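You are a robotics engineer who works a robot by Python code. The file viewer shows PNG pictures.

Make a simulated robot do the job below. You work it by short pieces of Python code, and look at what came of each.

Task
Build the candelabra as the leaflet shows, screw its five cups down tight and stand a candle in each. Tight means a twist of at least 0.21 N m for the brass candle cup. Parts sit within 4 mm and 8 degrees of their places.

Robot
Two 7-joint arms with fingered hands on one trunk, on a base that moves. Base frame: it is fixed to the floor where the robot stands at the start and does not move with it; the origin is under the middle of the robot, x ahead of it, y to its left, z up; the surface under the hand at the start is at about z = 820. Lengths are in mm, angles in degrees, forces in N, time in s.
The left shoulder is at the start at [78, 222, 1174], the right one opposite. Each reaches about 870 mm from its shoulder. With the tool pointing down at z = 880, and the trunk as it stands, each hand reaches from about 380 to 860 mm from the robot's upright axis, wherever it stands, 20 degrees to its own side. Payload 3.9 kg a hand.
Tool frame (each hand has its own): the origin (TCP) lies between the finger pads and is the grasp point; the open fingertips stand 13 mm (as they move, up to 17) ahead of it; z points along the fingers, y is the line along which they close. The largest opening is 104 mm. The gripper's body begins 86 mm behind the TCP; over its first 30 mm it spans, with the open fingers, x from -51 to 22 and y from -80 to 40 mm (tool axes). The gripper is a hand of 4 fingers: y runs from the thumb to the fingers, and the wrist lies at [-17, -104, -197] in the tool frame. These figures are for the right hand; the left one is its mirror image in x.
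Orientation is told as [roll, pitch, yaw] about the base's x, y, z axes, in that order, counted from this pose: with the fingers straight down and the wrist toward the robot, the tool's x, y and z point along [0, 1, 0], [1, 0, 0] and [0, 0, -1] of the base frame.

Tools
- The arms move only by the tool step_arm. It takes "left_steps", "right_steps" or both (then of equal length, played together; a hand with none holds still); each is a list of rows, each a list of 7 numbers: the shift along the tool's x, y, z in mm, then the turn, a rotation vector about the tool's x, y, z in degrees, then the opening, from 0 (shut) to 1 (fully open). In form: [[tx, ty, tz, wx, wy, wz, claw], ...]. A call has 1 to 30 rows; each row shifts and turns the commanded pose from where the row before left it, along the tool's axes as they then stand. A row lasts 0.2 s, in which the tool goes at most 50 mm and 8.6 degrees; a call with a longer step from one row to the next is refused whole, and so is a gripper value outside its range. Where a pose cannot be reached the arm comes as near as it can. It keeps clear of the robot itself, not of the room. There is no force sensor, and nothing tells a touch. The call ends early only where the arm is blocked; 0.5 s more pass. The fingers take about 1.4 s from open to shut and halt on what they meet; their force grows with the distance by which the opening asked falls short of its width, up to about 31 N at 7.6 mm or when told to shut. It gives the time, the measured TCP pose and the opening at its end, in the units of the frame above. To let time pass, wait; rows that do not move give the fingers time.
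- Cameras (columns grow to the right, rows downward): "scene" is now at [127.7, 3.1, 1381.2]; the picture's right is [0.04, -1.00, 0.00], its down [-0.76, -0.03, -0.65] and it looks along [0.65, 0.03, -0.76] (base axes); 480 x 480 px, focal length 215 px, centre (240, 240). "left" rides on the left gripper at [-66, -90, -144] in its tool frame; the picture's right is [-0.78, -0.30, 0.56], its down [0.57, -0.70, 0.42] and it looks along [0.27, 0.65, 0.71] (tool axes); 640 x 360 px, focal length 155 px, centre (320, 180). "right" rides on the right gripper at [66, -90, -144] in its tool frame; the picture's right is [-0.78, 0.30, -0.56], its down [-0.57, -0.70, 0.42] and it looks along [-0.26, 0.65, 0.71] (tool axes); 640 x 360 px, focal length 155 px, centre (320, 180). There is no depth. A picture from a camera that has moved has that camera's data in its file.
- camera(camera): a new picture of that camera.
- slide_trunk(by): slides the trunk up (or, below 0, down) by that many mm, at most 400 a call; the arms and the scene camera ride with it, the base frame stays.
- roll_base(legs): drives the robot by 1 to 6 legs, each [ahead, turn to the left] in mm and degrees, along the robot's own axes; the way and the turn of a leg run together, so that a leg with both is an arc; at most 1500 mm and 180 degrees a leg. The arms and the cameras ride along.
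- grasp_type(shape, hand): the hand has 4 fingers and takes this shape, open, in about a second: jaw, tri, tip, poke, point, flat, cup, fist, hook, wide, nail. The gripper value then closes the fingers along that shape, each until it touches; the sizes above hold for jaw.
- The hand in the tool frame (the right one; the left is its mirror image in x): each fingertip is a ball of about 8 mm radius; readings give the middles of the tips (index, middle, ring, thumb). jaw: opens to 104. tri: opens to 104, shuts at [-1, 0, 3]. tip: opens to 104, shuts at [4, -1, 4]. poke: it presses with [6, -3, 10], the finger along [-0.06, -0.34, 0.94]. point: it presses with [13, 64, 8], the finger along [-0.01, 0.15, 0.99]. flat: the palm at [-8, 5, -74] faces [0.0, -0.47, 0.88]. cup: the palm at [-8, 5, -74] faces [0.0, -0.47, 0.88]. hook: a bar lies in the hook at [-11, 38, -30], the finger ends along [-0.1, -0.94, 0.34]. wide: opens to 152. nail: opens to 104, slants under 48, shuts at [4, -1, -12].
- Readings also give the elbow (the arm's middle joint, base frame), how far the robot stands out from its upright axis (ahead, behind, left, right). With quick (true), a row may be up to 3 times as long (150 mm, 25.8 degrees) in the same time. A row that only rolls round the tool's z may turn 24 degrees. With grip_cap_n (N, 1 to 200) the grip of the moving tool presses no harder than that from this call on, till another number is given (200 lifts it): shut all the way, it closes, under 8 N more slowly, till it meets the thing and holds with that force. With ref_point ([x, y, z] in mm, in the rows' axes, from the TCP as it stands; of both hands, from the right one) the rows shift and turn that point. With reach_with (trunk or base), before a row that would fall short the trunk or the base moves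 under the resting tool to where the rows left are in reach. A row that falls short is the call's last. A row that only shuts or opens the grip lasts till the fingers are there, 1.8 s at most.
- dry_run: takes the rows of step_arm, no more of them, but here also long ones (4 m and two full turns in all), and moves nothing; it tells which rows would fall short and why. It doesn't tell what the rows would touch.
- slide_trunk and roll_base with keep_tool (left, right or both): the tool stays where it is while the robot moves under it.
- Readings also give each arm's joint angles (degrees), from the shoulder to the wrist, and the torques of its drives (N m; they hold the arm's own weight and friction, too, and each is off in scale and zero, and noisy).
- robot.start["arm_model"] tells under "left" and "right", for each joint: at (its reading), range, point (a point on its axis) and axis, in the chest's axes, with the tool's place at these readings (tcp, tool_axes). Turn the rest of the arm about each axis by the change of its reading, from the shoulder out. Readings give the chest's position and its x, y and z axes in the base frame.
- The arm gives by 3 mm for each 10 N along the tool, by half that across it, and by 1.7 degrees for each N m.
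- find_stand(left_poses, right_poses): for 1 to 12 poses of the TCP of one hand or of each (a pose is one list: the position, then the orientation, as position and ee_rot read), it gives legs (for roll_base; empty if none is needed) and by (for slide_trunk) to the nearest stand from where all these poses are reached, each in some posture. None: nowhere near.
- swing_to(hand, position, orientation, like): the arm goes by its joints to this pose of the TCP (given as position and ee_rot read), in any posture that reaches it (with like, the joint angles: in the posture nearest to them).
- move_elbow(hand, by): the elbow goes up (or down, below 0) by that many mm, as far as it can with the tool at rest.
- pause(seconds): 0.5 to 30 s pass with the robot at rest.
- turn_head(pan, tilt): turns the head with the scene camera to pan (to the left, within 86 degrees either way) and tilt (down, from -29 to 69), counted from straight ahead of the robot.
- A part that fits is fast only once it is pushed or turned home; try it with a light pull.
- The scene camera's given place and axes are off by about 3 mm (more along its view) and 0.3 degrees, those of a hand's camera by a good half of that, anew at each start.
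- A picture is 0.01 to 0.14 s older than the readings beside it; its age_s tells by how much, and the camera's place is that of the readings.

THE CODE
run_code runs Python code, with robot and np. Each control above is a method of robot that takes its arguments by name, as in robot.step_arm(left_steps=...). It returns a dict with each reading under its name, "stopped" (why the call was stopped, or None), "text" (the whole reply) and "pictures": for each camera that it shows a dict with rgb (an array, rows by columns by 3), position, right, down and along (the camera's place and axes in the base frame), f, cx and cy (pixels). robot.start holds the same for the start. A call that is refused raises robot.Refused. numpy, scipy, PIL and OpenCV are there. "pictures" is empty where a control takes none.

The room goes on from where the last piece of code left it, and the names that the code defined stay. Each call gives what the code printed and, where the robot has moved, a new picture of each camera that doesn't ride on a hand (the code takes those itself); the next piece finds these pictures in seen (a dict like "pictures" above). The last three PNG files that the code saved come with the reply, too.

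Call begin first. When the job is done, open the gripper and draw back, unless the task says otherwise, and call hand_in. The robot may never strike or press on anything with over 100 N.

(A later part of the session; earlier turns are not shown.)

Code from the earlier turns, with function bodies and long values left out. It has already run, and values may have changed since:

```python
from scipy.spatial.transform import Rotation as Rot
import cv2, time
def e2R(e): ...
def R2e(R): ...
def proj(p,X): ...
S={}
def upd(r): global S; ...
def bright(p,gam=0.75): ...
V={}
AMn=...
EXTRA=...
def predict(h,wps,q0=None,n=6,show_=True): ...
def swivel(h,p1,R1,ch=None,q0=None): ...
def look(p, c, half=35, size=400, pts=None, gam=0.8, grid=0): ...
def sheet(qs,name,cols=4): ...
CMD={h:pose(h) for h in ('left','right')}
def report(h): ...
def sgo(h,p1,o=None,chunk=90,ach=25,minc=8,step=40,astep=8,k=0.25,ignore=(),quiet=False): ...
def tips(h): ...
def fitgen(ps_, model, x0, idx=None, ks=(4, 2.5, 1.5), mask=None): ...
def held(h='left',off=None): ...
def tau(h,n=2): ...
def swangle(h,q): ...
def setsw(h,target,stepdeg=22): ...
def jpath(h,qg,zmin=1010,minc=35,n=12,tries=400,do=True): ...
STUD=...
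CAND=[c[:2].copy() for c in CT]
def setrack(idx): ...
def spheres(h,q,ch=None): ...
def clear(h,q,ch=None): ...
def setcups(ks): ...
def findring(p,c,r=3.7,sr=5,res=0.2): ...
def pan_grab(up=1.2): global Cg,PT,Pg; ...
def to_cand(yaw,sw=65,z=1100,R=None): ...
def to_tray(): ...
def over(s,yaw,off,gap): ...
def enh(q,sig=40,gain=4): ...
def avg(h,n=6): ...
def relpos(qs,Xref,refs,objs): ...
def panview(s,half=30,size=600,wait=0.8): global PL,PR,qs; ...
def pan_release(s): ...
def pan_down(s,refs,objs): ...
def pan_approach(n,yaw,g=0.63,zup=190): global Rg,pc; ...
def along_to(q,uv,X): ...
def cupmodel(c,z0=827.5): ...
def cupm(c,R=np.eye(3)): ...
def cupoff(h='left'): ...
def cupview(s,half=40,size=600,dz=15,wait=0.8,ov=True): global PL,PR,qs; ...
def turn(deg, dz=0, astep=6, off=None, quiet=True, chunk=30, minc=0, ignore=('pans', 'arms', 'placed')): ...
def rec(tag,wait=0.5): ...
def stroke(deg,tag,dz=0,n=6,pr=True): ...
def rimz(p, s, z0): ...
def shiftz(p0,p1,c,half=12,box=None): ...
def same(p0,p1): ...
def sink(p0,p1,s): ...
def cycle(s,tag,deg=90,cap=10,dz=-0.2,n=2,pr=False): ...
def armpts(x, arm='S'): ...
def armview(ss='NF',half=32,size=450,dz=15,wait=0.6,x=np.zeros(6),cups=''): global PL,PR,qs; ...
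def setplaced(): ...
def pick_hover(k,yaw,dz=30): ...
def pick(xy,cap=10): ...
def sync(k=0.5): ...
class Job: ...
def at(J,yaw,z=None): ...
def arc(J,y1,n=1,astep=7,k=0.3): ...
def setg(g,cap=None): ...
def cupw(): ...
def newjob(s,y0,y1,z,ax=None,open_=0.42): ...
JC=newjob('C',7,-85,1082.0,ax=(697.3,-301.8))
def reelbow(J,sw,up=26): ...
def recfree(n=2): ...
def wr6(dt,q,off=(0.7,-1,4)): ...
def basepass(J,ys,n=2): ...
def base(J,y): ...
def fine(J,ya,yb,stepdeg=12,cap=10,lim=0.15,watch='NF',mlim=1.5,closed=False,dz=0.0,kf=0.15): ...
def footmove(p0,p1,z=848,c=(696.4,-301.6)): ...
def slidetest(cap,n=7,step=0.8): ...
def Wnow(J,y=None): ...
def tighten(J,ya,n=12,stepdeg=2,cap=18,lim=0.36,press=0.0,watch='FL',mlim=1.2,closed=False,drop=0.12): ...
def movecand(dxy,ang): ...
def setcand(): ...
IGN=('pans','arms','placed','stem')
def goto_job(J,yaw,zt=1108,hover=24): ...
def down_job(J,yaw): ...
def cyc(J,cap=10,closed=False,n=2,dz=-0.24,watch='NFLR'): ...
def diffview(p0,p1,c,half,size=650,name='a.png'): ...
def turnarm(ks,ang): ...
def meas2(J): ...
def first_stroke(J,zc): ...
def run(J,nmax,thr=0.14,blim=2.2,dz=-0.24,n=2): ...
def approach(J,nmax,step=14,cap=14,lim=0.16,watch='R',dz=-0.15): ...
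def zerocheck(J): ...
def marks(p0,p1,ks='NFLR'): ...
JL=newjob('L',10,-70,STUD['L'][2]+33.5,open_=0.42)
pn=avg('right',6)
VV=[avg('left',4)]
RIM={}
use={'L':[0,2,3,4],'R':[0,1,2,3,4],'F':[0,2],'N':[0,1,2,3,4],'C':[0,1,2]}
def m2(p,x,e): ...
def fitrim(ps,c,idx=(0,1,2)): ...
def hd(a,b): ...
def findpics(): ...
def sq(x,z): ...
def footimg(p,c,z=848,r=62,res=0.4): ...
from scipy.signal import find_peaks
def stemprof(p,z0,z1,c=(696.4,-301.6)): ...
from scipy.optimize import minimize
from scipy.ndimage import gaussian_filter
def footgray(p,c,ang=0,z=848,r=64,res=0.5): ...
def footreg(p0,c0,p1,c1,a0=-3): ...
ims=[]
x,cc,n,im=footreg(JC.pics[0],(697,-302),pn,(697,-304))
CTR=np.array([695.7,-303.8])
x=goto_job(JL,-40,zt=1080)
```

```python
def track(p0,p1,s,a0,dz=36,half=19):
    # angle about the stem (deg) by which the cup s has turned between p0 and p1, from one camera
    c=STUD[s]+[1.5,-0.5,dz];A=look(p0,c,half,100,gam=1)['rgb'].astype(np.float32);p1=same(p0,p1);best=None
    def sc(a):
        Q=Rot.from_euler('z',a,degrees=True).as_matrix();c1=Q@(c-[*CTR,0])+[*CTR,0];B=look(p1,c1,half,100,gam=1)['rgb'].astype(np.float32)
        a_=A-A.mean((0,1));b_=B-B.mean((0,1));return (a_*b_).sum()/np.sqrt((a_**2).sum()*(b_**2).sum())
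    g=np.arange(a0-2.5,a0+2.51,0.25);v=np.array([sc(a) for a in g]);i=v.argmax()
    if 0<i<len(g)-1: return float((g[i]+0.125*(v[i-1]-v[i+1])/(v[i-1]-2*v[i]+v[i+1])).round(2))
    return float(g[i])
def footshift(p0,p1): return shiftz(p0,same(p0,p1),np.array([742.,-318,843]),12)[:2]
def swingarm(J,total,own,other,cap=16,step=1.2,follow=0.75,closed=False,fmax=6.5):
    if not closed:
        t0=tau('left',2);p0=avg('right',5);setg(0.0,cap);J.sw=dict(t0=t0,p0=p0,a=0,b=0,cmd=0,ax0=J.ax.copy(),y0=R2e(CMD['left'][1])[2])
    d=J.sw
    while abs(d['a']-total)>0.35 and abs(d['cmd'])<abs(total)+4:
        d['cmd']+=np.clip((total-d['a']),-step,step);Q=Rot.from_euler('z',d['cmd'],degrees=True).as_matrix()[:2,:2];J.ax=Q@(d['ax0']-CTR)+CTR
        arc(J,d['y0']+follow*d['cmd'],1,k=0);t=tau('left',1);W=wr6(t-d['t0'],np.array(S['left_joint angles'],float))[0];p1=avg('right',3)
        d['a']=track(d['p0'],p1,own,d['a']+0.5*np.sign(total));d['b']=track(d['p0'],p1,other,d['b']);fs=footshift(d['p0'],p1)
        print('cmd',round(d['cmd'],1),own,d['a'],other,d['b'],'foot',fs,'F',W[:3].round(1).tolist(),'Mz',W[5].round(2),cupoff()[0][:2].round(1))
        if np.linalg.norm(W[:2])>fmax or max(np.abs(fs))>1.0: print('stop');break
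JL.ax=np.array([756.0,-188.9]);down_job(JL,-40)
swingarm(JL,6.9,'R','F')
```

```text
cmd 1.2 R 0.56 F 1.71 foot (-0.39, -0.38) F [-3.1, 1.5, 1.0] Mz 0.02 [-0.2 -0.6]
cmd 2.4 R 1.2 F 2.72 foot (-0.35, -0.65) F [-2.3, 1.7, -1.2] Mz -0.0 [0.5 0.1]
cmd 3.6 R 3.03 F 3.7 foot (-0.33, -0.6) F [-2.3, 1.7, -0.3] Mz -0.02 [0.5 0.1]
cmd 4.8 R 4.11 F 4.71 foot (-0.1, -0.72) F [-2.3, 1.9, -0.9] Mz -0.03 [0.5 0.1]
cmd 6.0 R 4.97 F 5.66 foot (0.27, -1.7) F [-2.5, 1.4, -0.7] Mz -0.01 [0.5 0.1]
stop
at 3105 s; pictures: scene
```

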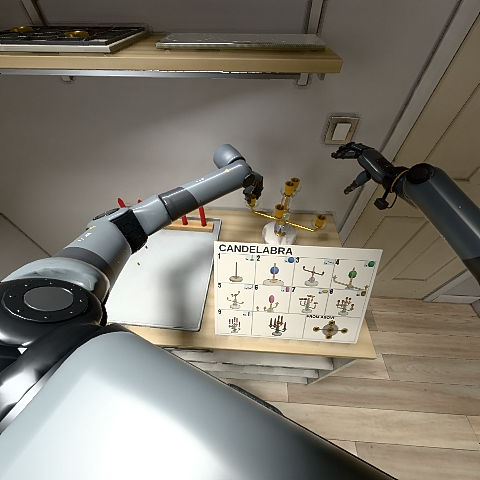

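```python
p1=avg('right',6);p0=JL.sw['p0']
x,cc,n,im=footreg(p0,(697,-304),same(p0,p1),(697,-304),0);print(x,cc,n)
diffview(p0,p1,np.array([696,-304,850.]),85,name='a.png');diffview(p0,p1,np.array([690,-298,1000.]),130,name='b.png')
```

```text
[ 696.85 -303.6    -0.03] 0.934 15312
at 3105 s; pictures: a.png, b.png
```

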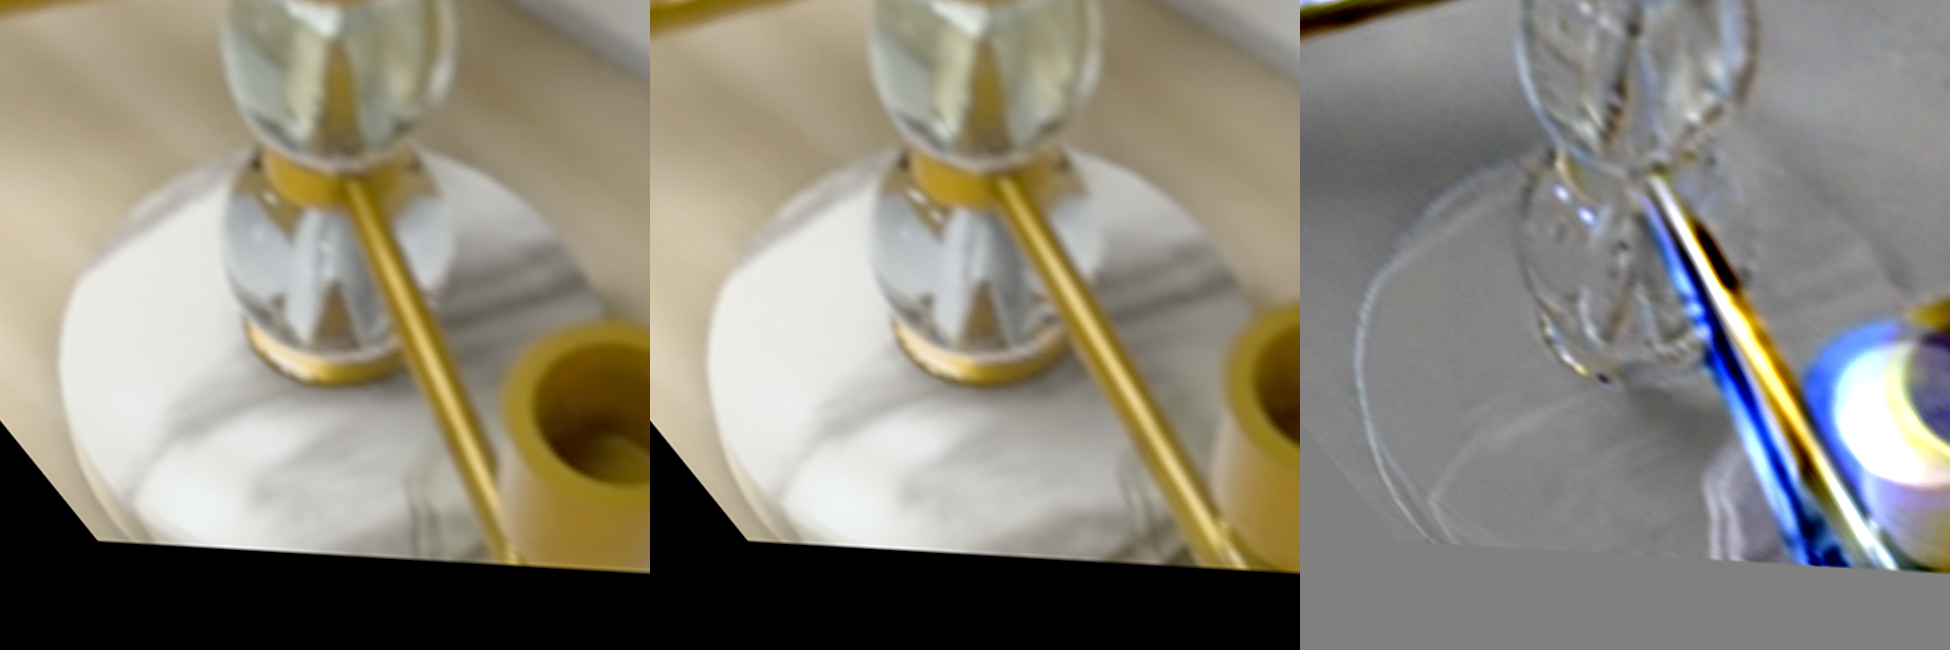

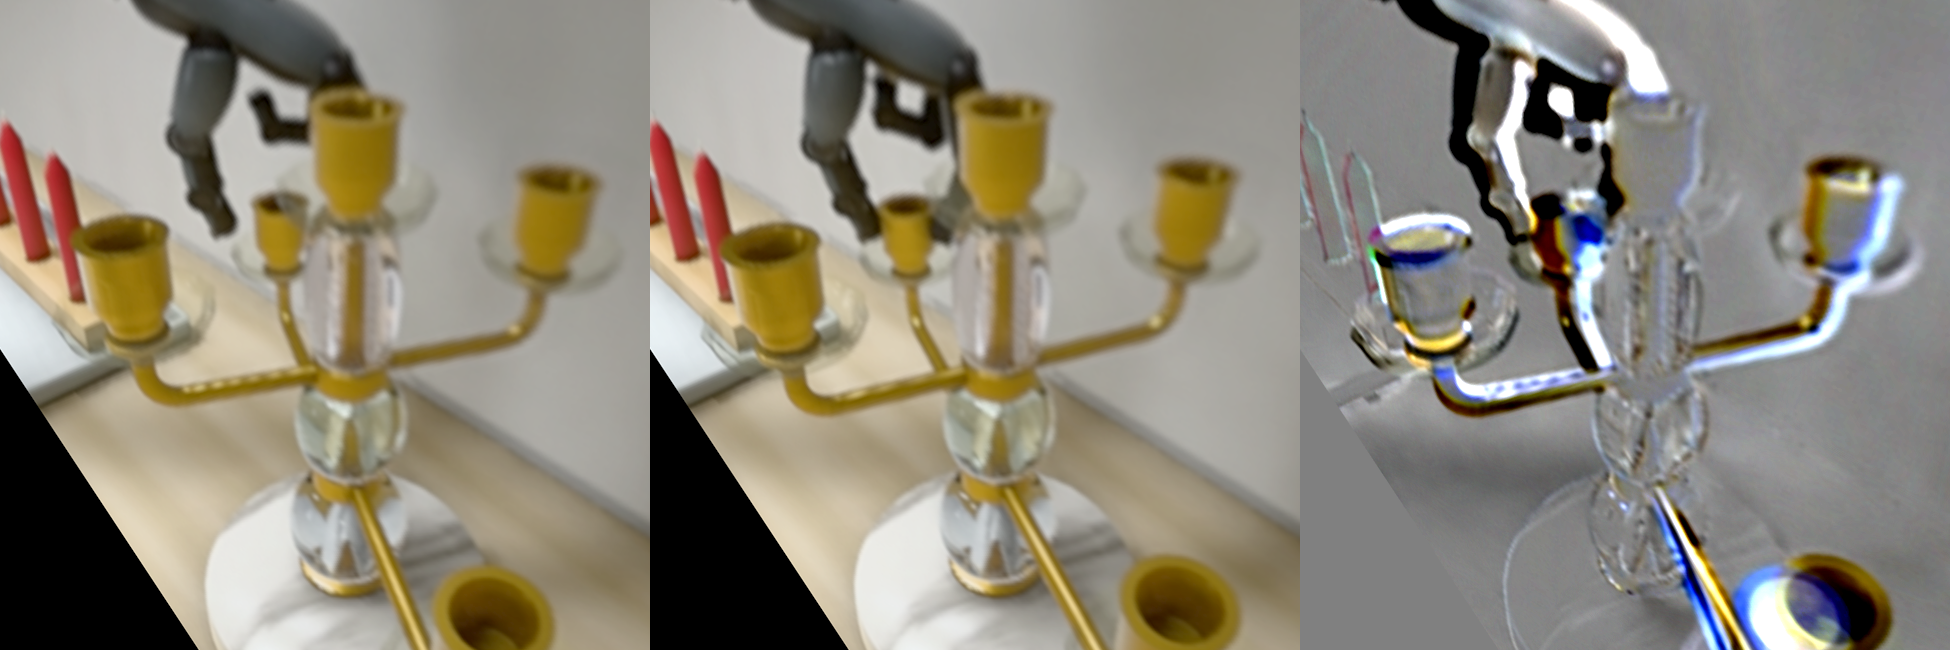

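```python
def footshift(p0,p1): return shiftz(p0,same(p0,p1),np.array([648.,-312,843]),14)[:2]
swingarm(JL,7.0,'R','F',closed=True)
setg(0.44);upd(robot.pause(seconds=0.6));p1=avg('right',6);print(track(JL.sw['p0'],p1,'R',7),track(JL.sw['p0'],p1,'F',7),track(JL.sw['p0'],p1,'N',7),footreg(p0,(697,-304),same(p0,p1),(697,-304),0)[:3])
aR=track(JL.sw['p0'],p1,'R',7);aF=track(JL.sw['p0'],p1,'F',7)
p,R=CMD['left'];sgo('left',[p[0],p[1],1015],R,step=10,minc=0,quiet=True,ignore=IGN)
turnarm('LR',aR);turnarm('FN',aF);PLACED={s:39 for s in 'LRFNC'};setcand()
def survey():
    global VV
    sgo('left',(735,-190,1100),(0,0,-50),quiet=True,step=25);upd(robot.pause(seconds=0.6));VV=[avg('left',4)]
    for P_,e_ in (((700,-215,1108),(0,0,-75)),((745,-260,1108),(0,0,-45)),((650,-300,1108),(0,0,-65)),((640,-370,1108),(0,0,-20))):
        sgo('left',P_,e_,quiet=True,step=25,minc=5);upd(robot.pause(seconds=0.6));VV.append(avg('left',4))
    for s in 'LRFNC': RIM[s]=fitrim([VV[i] for i in use[s]],STUD[s]+[0,0,39]);print(s,RIM[s].round(1),(RIM[s]-STUD[s]).round(1))
    print('long',hd(RIM['L'],RIM['R']),'short',hd(RIM['F'],RIM['N']),'mid',(RIM['L']+RIM['R'])/2,(RIM['F']+RIM['N'])/2)
    ims=[]
    for s in 'LRFNC': ims+=[look(p,RIM[s],30,260,cupm(RIM[s])[:1],gam=0.6) for p in VV]
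    sheet(ims,'a.png',5)
survey()
```

```text
cmd 7.2 R 6.17 F 6.94 foot (-0.52, -0.48) F [-3.0, 1.8, 1.0] Mz -0.03 [0.5 0.1]
cmd 8.0 R 7.42 F 7.86 foot (-0.23, -1.21) F [-2.3, 1.4, -0.2] Mz -0.02 [0.8 0.2]
stop
7.6 7.27 6.67 (array([ 696.7 , -303.67,    0.17]), np.float64(0.925), 15022)
L [ 740.6 -181.9  991.7] [ 0.6  0.1 39.2]
R [ 650.2 -426.1  991.3] [-0.7 -1.  37.8]
F [ 773.  -333.8 1050.6] [ 0.6 -0.9 38. ]
N [ 618.8 -275.  1051.4] [-0.4 -0.3 38.1]
C [ 696.1 -304.7 1086.6] [ 0.4 -0.9 38.1]
long 69.68772116270506 short -20.88354701808212 mid [ 695.41 -304.    991.5 ] [ 695.86 -304.39 1050.96]
at 3122 s; pictures: scene, a.png
```

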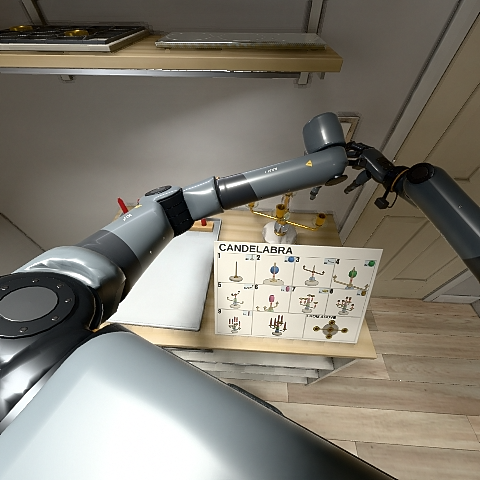

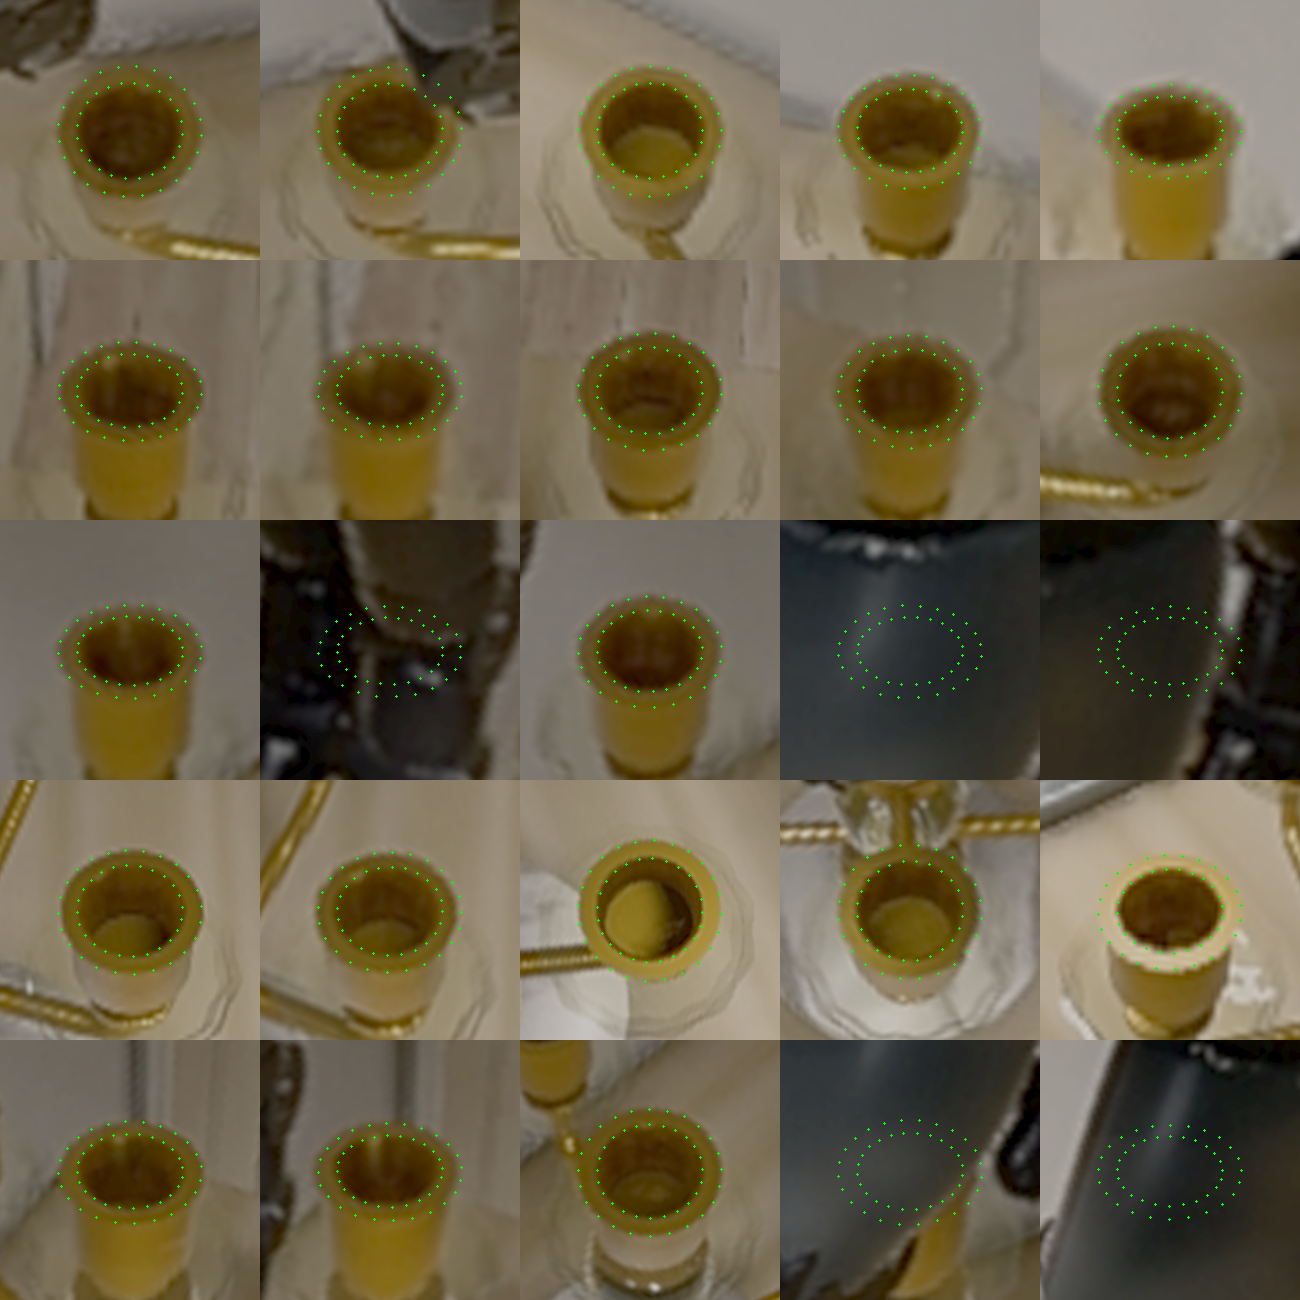

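```python
for s in 'LRFNC': STUD[s]=np.array([*RIM[s][:2],STUD[s][2]])
CTR=np.array([695.8,-304.3]);STUD['C'][:2]=CTR;PLACED={s:39 for s in 'LRFN'};setcand()
JC.ax=np.array([696.2,-304.2]);JC.off=np.array([1.0,-1.0]);JC.z=1079.0;JC.open=0.42;setg(0.43)
sgo('left',(650,-310,1110),(0,0,-45),quiet=True,step=25,minc=5);setsw('left',58)
x=goto_job(JC,-45,zt=1110,hover=27)
```

```text
swivel 59.9 [ 56.  43. -42.  95.  52. -73.  28.]
left cmd [ 696.08 -305.77 1105.44] [  0.     0.   -44.92] cmd-meas [0.18 0.23 0.84] [ 0.   -0.   -0.12] w 45.9 q [ 59.  40. -42.  83.  55. -70.  21.] {'shelf': (26, 3), 'stem': (35, 6), 'pans': (30, 6)}
[ 694.53 -304.66 1087.5    16.5 ] [ 695.9  -304.59 1100.7 ]
at 3127 s; pictures: scene, a.png
```

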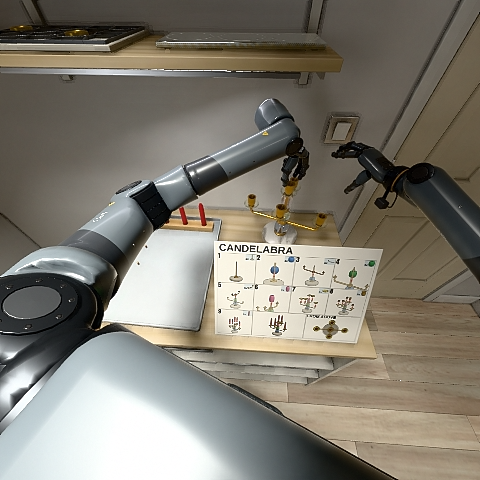

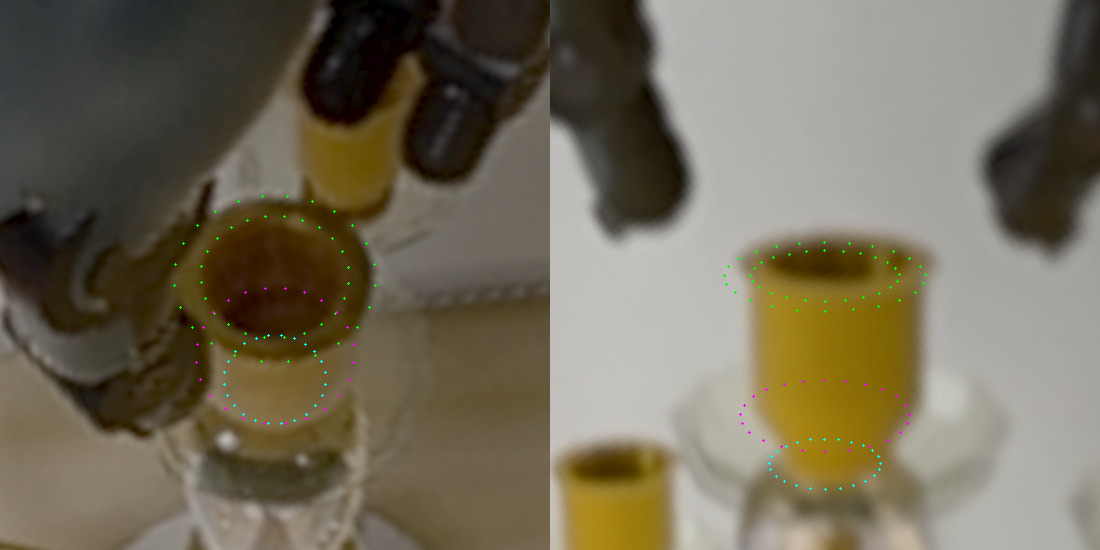

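```python
JC.ax=np.array([695.9,-304.3]);JC.z=1078.5;down_job(JC,-45)
basepass(JC,[-65,-52,-38,-24,-10,2],n=3)
pC0=avg('right',6)
JC.off=np.array([3.2,-1.2])
o=tighten(JC,0,n=15,stepdeg=4,cap=27,press=2.0,lim=0.325,drop=0.14,watch='FN',mlim=1.8)
```

```text
start [0.08, 1.48, -2.5, 0.05, 0.01, -0.01] [ 697.4 -304.6] [3.8 1. ]
-4 Ftool [1.0, 0.1, 3.1] Mz -0.08 -0.09 [[-8.5, 16.7], [10.8, 19.7], [-0.5, -19.5]] {'F': (0.16, 0.16), 'N': (0.08, 0.07)}
-8 Ftool [1.9, -0.2, 3.8] Mz -0.16 -0.09 [[-8.5, 16.7], [10.8, 19.7], [-1.5, -18.3]] {'F': (0.03, 0.03), 'N': (-0.05, -0.08)}
-12 Ftool [2.9, 0.1, 1.6] Mz -0.19 -0.17 [[-7.9, 15.9], [10.8, 19.7], [-0.7, -18.2]] {'F': (-0.07, -0.14), 'N': (-0.21, -0.3)}
-16 Ftool [4.7, 0.6, 1.7] Mz -0.18 -0.23 [[-7.9, 15.9], [10.8, 18.4], [-0.7, -18.2]] {'F': (-0.11, -0.2), 'N': (-0.21, -0.57)}
-20 Ftool [4.3, 0.4, 1.7] Mz -0.24 -0.28 [[-7.9, 15.9], [10.9, 20.1], [-0.2, -18.3]] {'F': (0.01, -0.05), 'N': (-0.15, -0.53)}
-24 Ftool [5.4, 0.7, 1.1] Mz -0.34 -0.28 [[-7.9, 15.5], [10.9, 20.1], [-0.2, -18.3]] {'F': (-0.09, -0.16), 'N': (-0.11, -0.72)}
-28 Ftool [4.9, 0.9, 0.9] Mz -0.33 -0.27 [[-7.9, 15.5], [11.7, 20.2], [1.0, -18.3]] {'F': (0.2, 0.33), 'N': (0.06, -0.59)}
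-32 Ftool [4.7, 1.2, 1.7] Mz -0.34 -0.3 [[-7.9, 15.5], [11.7, 20.2], [1.0, -18.3]] {'F': (0.46, 0.44), 'N': (0.18, -0.49)}
-36 Ftool [4.9, 1.0, 1.9] Mz -0.4 -0.32 [[-7.9, 15.5], [11.7, 20.2], [1.0, -18.3]] {'F': (0.53, 0.43), 'N': (0.19, -0.56)}
-40 Ftool [4.8, 0.6, 1.8] Mz -0.37 -0.32 [[-7.9, 15.5], [11.7, 20.2], [1.0, -18.3]] {'F': (0.54, 0.51), 'N': (0.19, -0.59)}
-44 Ftool [4.8, 0.1, 1.5] Mz -0.37 -0.34 [[-7.9, 15.5], [11.7, 20.2], [1.0, -18.3]] {'F': (0.67, 0.54), 'N': (0.18, -0.63)}
reached
at 3166 s; pictures: scene
```

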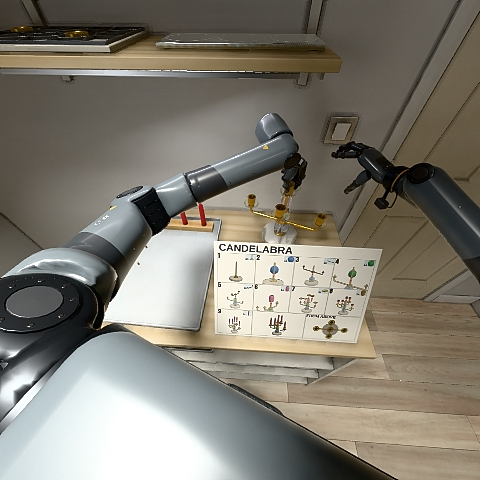

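```python
zerocheck(JC);upd(robot.pause(seconds=0.6));p1=avg('right',6)
print([track(pC0,p1,s,0) for s in 'LRFN'],footreg(pC0,(697,-304),same(pC0,p1),(697,-304),0)[:3])
JC.off=np.array([1.0,-1.0]);arc(JC,-44,1,k=0.4)
p,R=CMD['left'];sgo('left',[p[0],p[1],1110],R,step=10,minc=0,quiet=True,ignore=IGN)
PLACED={s:39 for s in 'LRFNC'};setcand()
sgo('left',(670,-220,1110),(0,0,-35),quiet=True,step=25,minc=5)
to_tray()
KV=[]
for P_,e_ in (((620,60,985),(-35,0,0)),((620,170,975),(-40,0,0)),((620,300,975),(-40,0,0))):
    sgo('left',P_,e_,quiet=True,step=30);upd(robot.pause(seconds=0.6));KV.append(avg('left',4))
report('left')
sheet([cv2.resize(bright(p,0.75),(960,540),interpolation=cv2.INTER_CUBIC) for p in KV],'a.png',2)
```

```text
loaded-open [3.49, 3.33, -1.54, -0.02, 0.03, -0.39] open-base [-0.03, -0.02, 0.04, 0.01, -0.01, 0.03]
[-0.36, -0.16, -0.52, -0.67] (array([ 696.91, -303.82,   -0.38]), np.float64(0.877), 16614)
swivel 48.7 [ 34.  48. -18. 107.  48. -82.  23.]
swivel 51.2 [ -7.  52.  10. 124.  34. -82.  39.]
left cmd [619.9  299.65 975.28] [-40.02   0.    -0.02] cmd-meas [ 0.3   1.45 -0.62] [-0.02  0.1  -0.03] w 44.8 q [ -3.  52.  40.  65.  87. -76. -12.] {}
at 3189 s; pictures: scene, a.png
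```

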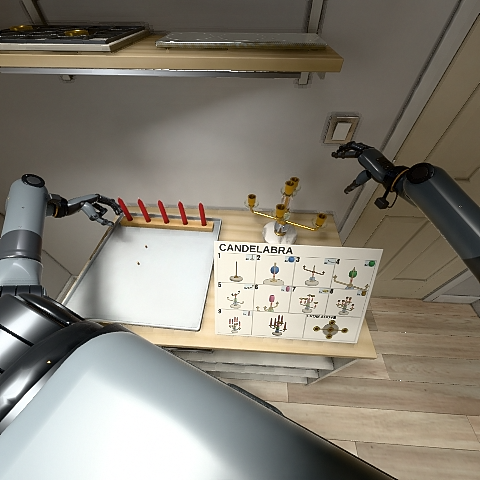

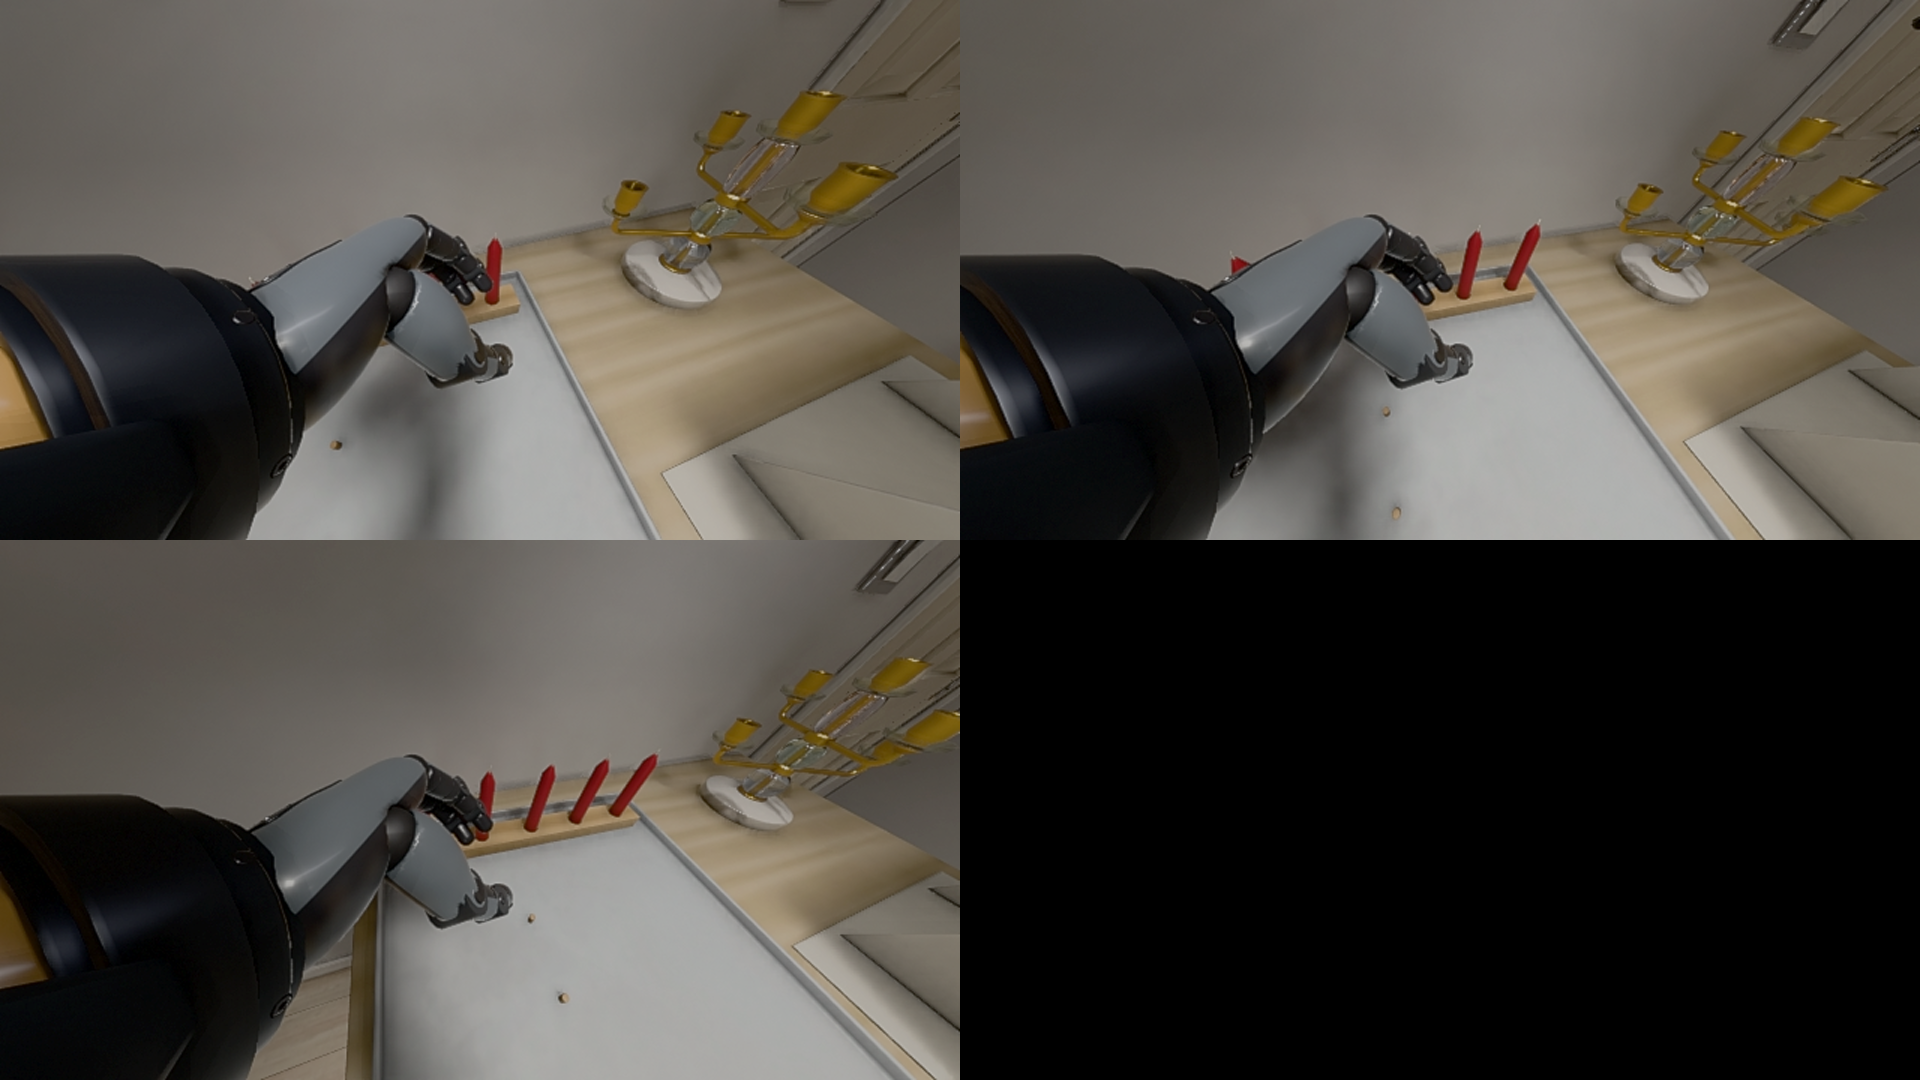

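```python
for P_,e_ in (((640,330,960),(-20,0,35)),((620,230,960),(-15,0,45)),((610,120,960),(-10,0,30))):
    sgo('left',P_,e_,quiet=True,step=30);upd(robot.pause(seconds=0.6));KV.append(avg('left',4))
def mcand(p,x,e,z0=868,z1=940,n=14):
    t=np.linspace(0,1,n)[:,None];A=np.array([x[0],x[1],860.]);B=np.array([x[2],x[3],950.]);ax=(B-A)/np.linalg.norm(B-A)
    C=A+(B-A)*((z0+(z1-z0)*t+e-860)/90);d=C-p['position'];rt=np.cross(d,ax);rt/=np.linalg.norm(rt,axis=1)[:,None]
    return np.vstack([C+x[4]*rt,C-x[4]*rt])
ims=[]
for i in range(5):
    x0=[*CAND[i],*CAND[i],10.2]
    ims+=[look(p,[*CAND[i],915],75,300,[mcand(p,x0,0),np.array([[*CAND[i],971]])],gam=0.7) for p in KV]
sheet(ims,'a.png',6)
```

```text
at 3197 s; pictures: scene, a.png
```

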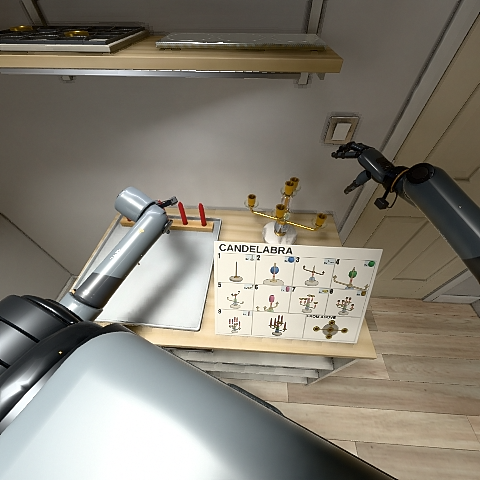

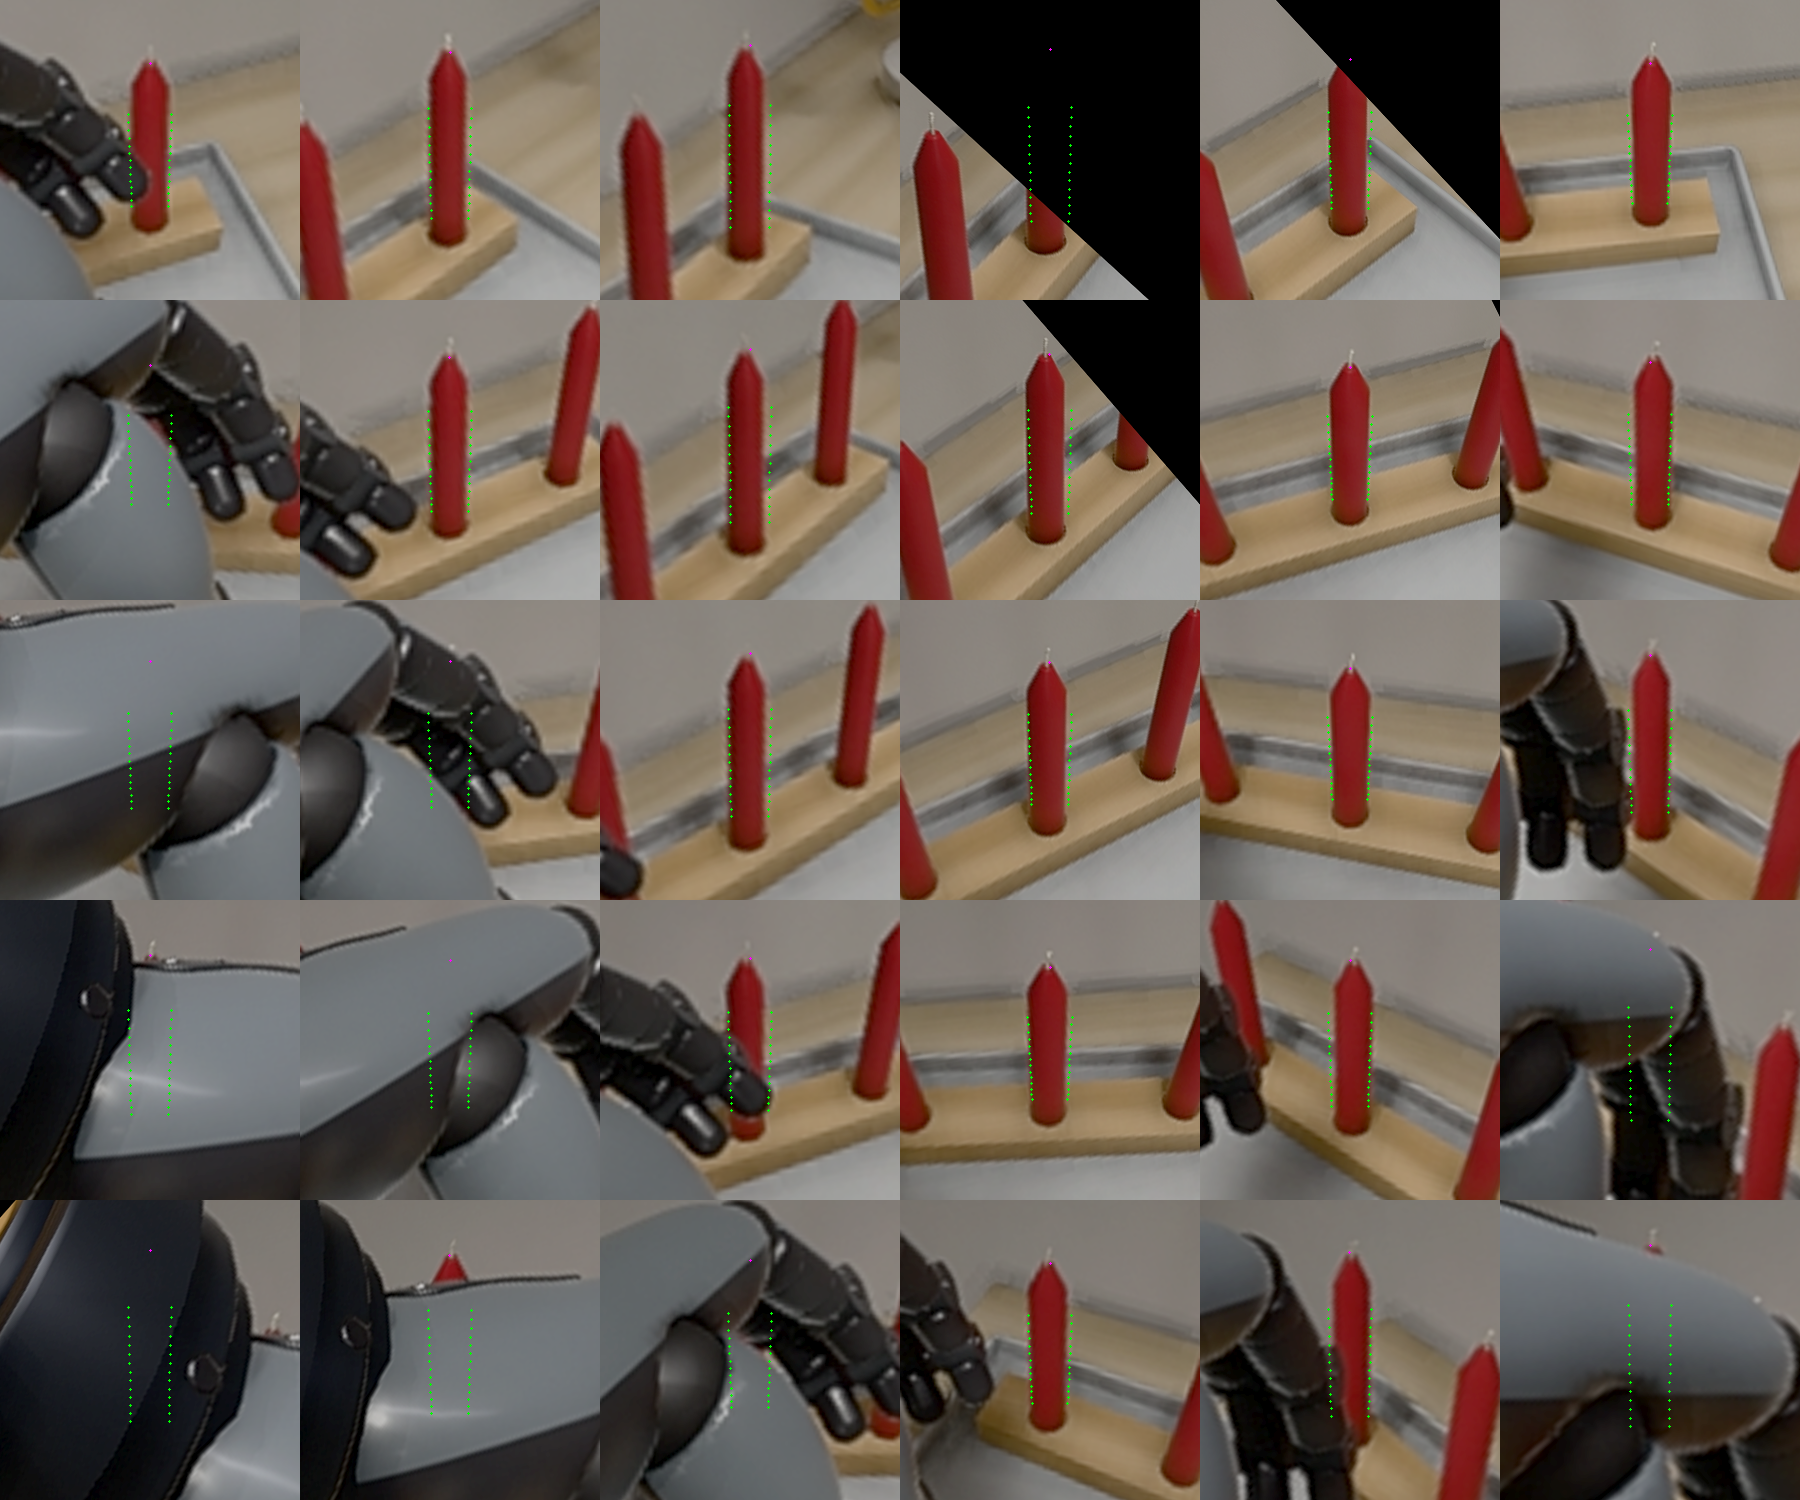

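```python
cuse={0:[1,2,4,5],1:[1,2,3,4,5],2:[2,3,4,5],3:[3,4],4:[3]}
CFIT={}
for i in range(5):
    x0=[*CAND[i],*CAND[i],9.0];x=fitgen([KV[j] for j in cuse[i]],mcand,x0,[0,1,2,3,4] if i<4 else [1,3,4],ks=(1.5,1.2,1));CFIT[i]=x;print(i,CAND[i],x.round(1).tolist())
def sideR(yaw,roll=-90,pitch=0): return e2R((roll,pitch,yaw))
print(sideR(0).round(2))
def trypath(wps,q0=None):
    return predict('left',wps,q0=q0)
setrack([0,1,2,3])
for yaw in (40,55,70):
    R=sideR(yaw);t=np.array([*CAND[4],925])-R@np.array([0.5,-0.5,4]);print('pick4',yaw)
    trypath([((600,300,980),(-45,0,yaw)),(t-70*R[:,2],R),(t,R),(t+[0,0,45],R)])
```

```text
0 [717.27  14.22] [720.1, 13.3, 720.3, 13.0, 9.3]
1 [720.33  93.99] [723.3, 93.4, 724.5, 92.7, 9.4]
2 [725.18 173.41] [726.9, 174.1, 727.8, 173.7, 9.3]
3 [726.72 254.19] [730.0, 255.1, 731.6, 255.1, 9.3]
4 [730.85 334.38] [730.8, 335.7, 730.8, 335.5, 9.2]
[[ 0.  1.  0.]
 [ 0.  0. -1.]
 [-1.  0. -0.]]
pick4 40
   [600. 300. 980.] True [-24.  34.  39. 102.  55. -47.  43.] {}
   [683.67 391.38 925.5 ] False [ 11.  45.  80.  29.  88. -65. -17.] {'table': (37, 3)}
   [728.66 337.76 925.5 ] False [ 18.  45.  77.  29.  89. -62. -17.] {'table': (38, 3)}
   [728.66 337.76 970.5 ] False [ 21.  43.  73.  30.  89. -61. -14.] {'table': (0, 3), 'rack': (18, 6)}
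pick4 55
   [600. 300. 980.] True [-21.  26.  36. 108.  29. -47.  65.] {}
   [670.52 377.23 925.5 ] True [  5.  36.  61.  42. 116. -46. -19.] {'table': (2, 3), 'rack': (58, 6)}
   [727.86 337.08 925.5 ] True [ 15.  38.  61.  32. 114. -44. -26.] {'table': (3, 3), 'rack': (27, 6)}
   [727.86 337.08 970.5 ] True [  6.  34.  51.  55. 112. -34.  -8.] {'table': (10, 3), 'rack': (34, 6)}
pick4 70
   [600. 300. 980.] True [-17.  19.  33. 109.   4. -52.  85.] {}
   [661.48 360.16 925.5 ] True [-8. 28. 25. 64. 33. 18. 88.] {'table': (21, 3)}
   [727.26 336.21 925.5 ] True [ 4. 31. 23. 51. 34. 20. 85.] {'table': (19, 3), 'rack': (31, 6), 'pegs': (31, 2)}
   [727.26 336.21 970.5 ] True [ 1. 27. 30. 64. 31.  9. 82.] {'table': (27, 3), 'rack': (34, 6), 'pegs': (39, 2)}
at 3197 s; pictures: none, as the robot has not moved
```

```python
CP={i:np.array([0.5*(CFIT[i][0]+CFIT[i][2]),0.5*(CFIT[i][1]+CFIT[i][3])]) for i in range(5)};CP[4]=np.array([733.5,335.6])
GO=np.array([0.7,-0.8,4.0])
def evalpose(p,R,sws=(35,50,65,80)):
    out=[]
    for q in swivel('left',p,R,None,None):
        a=swangle('left',q)
        if not 25<a<95: continue
        cl=clear('left',q);cl.pop('rack',None);cl.pop('other',None);m=min(v[0] for v in cl.values());rng=AMn['left']['rng'];lm=np.min(np.minimum(q-rng[:,0],rng[:,1]-q))
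        if q[4]>-30 and q[5]<0: out.append((min(m,45)+min(lm,20),m,round(a),q.round().astype(int).tolist(),min(cl,key=lambda k:cl[k][0])))
    return max(out)[1:] if out else None
for roll in (-60,-72):
    print('ROLL',roll)
    for i,yaws in ((4,(45,58,70)),(2,(35,50,65)),(0,(20,35,50))):
        for yaw in yaws:
            R=sideR(yaw,roll);print(' pick',i,yaw,evalpose(np.array([*CP[i],938])-R@GO,R))
    for s,yaws in (('F',(-10,5,20,35)),('C',(-10,10,30)),('N',(-10,10,30)),('L',(0,20,40))):
        for yaw in yaws:
            R=sideR(yaw,roll);z=STUD[s][2]+16+108;print(' ',s,yaw,evalpose(np.array([*STUD[s][:2],z+(32 if s=='C' else 0)])-R@GO,R))
```

```text
ROLL -60
 pick 4 45 None
 pick 4 58 (99, 64, [-8, 54, 1, 60, 3, -2, 129], 'table')
 pick 4 70 (99, 46, [-6, 42, 13, 66, -11, -17, 130], 'table')
 pick 2 35 (99, 79, [-9, 61, -10, 80, 47, -2, 87], 'table')
 pick 2 50 (99, 57, [-10, 46, 0, 81, -9, -14, 132], 'table')
 pick 2 65 (98, 40, [-7, 33, 5, 84, -24, -30, 137], 'table')
 pick 0 20 (99, 76, [1, 60, -23, 86, 35, -3, 96], 'table')
 pick 0 35 (99, 57, [-4, 47, -14, 87, -12, -15, 133], 'table')
 pick 0 50 (82, 52, [-3, 42, -16, 90, -27, -33, 149], 'leaf')
  F -10 (36, 93, [70, 52, -68, 69, 107, -20, 48], 'wall')
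  F 5 (51, 93, [71, 56, -83, 77, 25, -12, 141], 'wall')
  F 20 (54, 79, [61, 51, -68, 83, 15, -36, 145], 'placed')
  F 35 (49, 70, [58, 43, -61, 83, 6, -56, 150], 'placed')
  C -10 (17, 91, [65, 70, -64, 99, 77, -20, 84], 'shelf')
  C 10 (19, 95, [71, 73, -78, 106, 23, -30, 148], 'shelf')
  C 30 (29, 80, [59, 61, -62, 109, 15, -63, 151], 'shelf')
  N -10 (48, 85, [40, 74, -51, 115, 47, -18, 104], 'placed')
  N 10 (50, 80, [37, 71, -53, 120, 9, -39, 143], 'leaf')
  N 30 (50, 34, [19, 30, -30, 119, -11, -70, 121], 'leaf')
  L 0 (69, 92, [44, 73, -58, 93, 70, -8, 81], 'placed')
  L 20 (65, 82, [35, 69, -53, 97, 3, -25, 149], 'leaf')
  L 40 (14, 75, [35, 61, -52, 101, -3, -54, 157], 'leaf')
ROLL -72
 pick 4 45 None
 pick 4 58 (80, 74, [-7, 54, 11, 64, 114, -3, 21], 'table')
 pick 4 70 None
 pick 2 35 None
 pick 2 50 (80, 37, [-7, 31, 12, 79, 9, -5, 102], 'table')
 pick 2 65 None
 pick 0 20 None
 pick 0 35 (80, 38, [-5, 30, -2, 85, 5, -5, 105], 'table')
 pick 0 50 None
  F -10 (35, 94, [66, 50, -61, 62, 136, -20, 21], 'wall')
  F 5 (49, 74, [54, 50, -62, 72, 6, -6, 149], 'placed')
  F 20 (48, 73, [53, 49, -62, 79, -9, -27, 166], 'placed')
  F 35 (30, 70, [54, 44, -63, 81, -10, -49, 169], 'leaf')
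  C -10 (41, 90, [60, 70, -61, 98, 84, -9, 81], 'shelf')
  C 10 (43, 74, [45, 63, -50, 104, 10, -28, 146], 'shelf')
  C 30 (51, 65, [43, 53, -49, 107, -3, -57, 154], 'leaf')
  N -10 (46, 79, [30, 69, -45, 112, 43, -8, 106], 'placed')
  N 10 (29, 32, [10, 30, -19, 119, 13, -41, 100], 'leaf')
  N 30 (30, 35, [13, 31, -31, 117, -21, -55, 134], 'leaf')
  L 0 (68, 92, [39, 69, -47, 88, 128, -9, 27], 'placed')
  L 20 (52, 62, [19, 53, -32, 92, -9, -17, 146], 'leaf')
  L 40 (-2, 58, [21, 48, -37, 96, -23, -44, 162], 'leaf')
at 3197 s; pictures: none, as the robot has not moved
```

```python
for i in range(5): CAND[i]=CP[i]
def setrack(idx): EXTRA['rack']=[((*CAND[i],830),(*CAND[i],968),10) for i in idx]+[((718,-20,840),(734,372,840),18)]
setrack([1,2,3,4]);setg(0.38,8)
R=e2R((0,0,-15));t=np.array([*CP[0],936])-R@GO
sgo('left',(640,60,1020),R,quiet=True,step=30);setsw('left',52);sgo('left',t+[0,0,70],R,step=25,k=0.4,quiet=True);sgo('left',t+[0,0,50],R,step=10,k=0.4)
upd(robot.pause(seconds=0.6));p=avg('left',4);x0=[*CP[0],*CP[0],9.3]
sheet([look(p,[*CP[0],940],55,700,[mcand(p,x0,0),np.array([[*CP[0],971]]),tips('left')],gam=0.7)],'a.png',1);print(held(off=GO))
```

```text
swivel 53.6 [ -2.  54.   5. 113.  44. -72.  23.]
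left cmd [720.97  12.31 989.96] [ -0.08  -0.08 -15.  ] cmd-meas [-0.23 -0.09  0.06] [0.15 0.08 0.  ] w 39.4 q [ 18.  50.  -9.  93.  40. -66.  22.] {}
[720.72  13.27 985.89]
at 3205 s; pictures: scene, a.png
```

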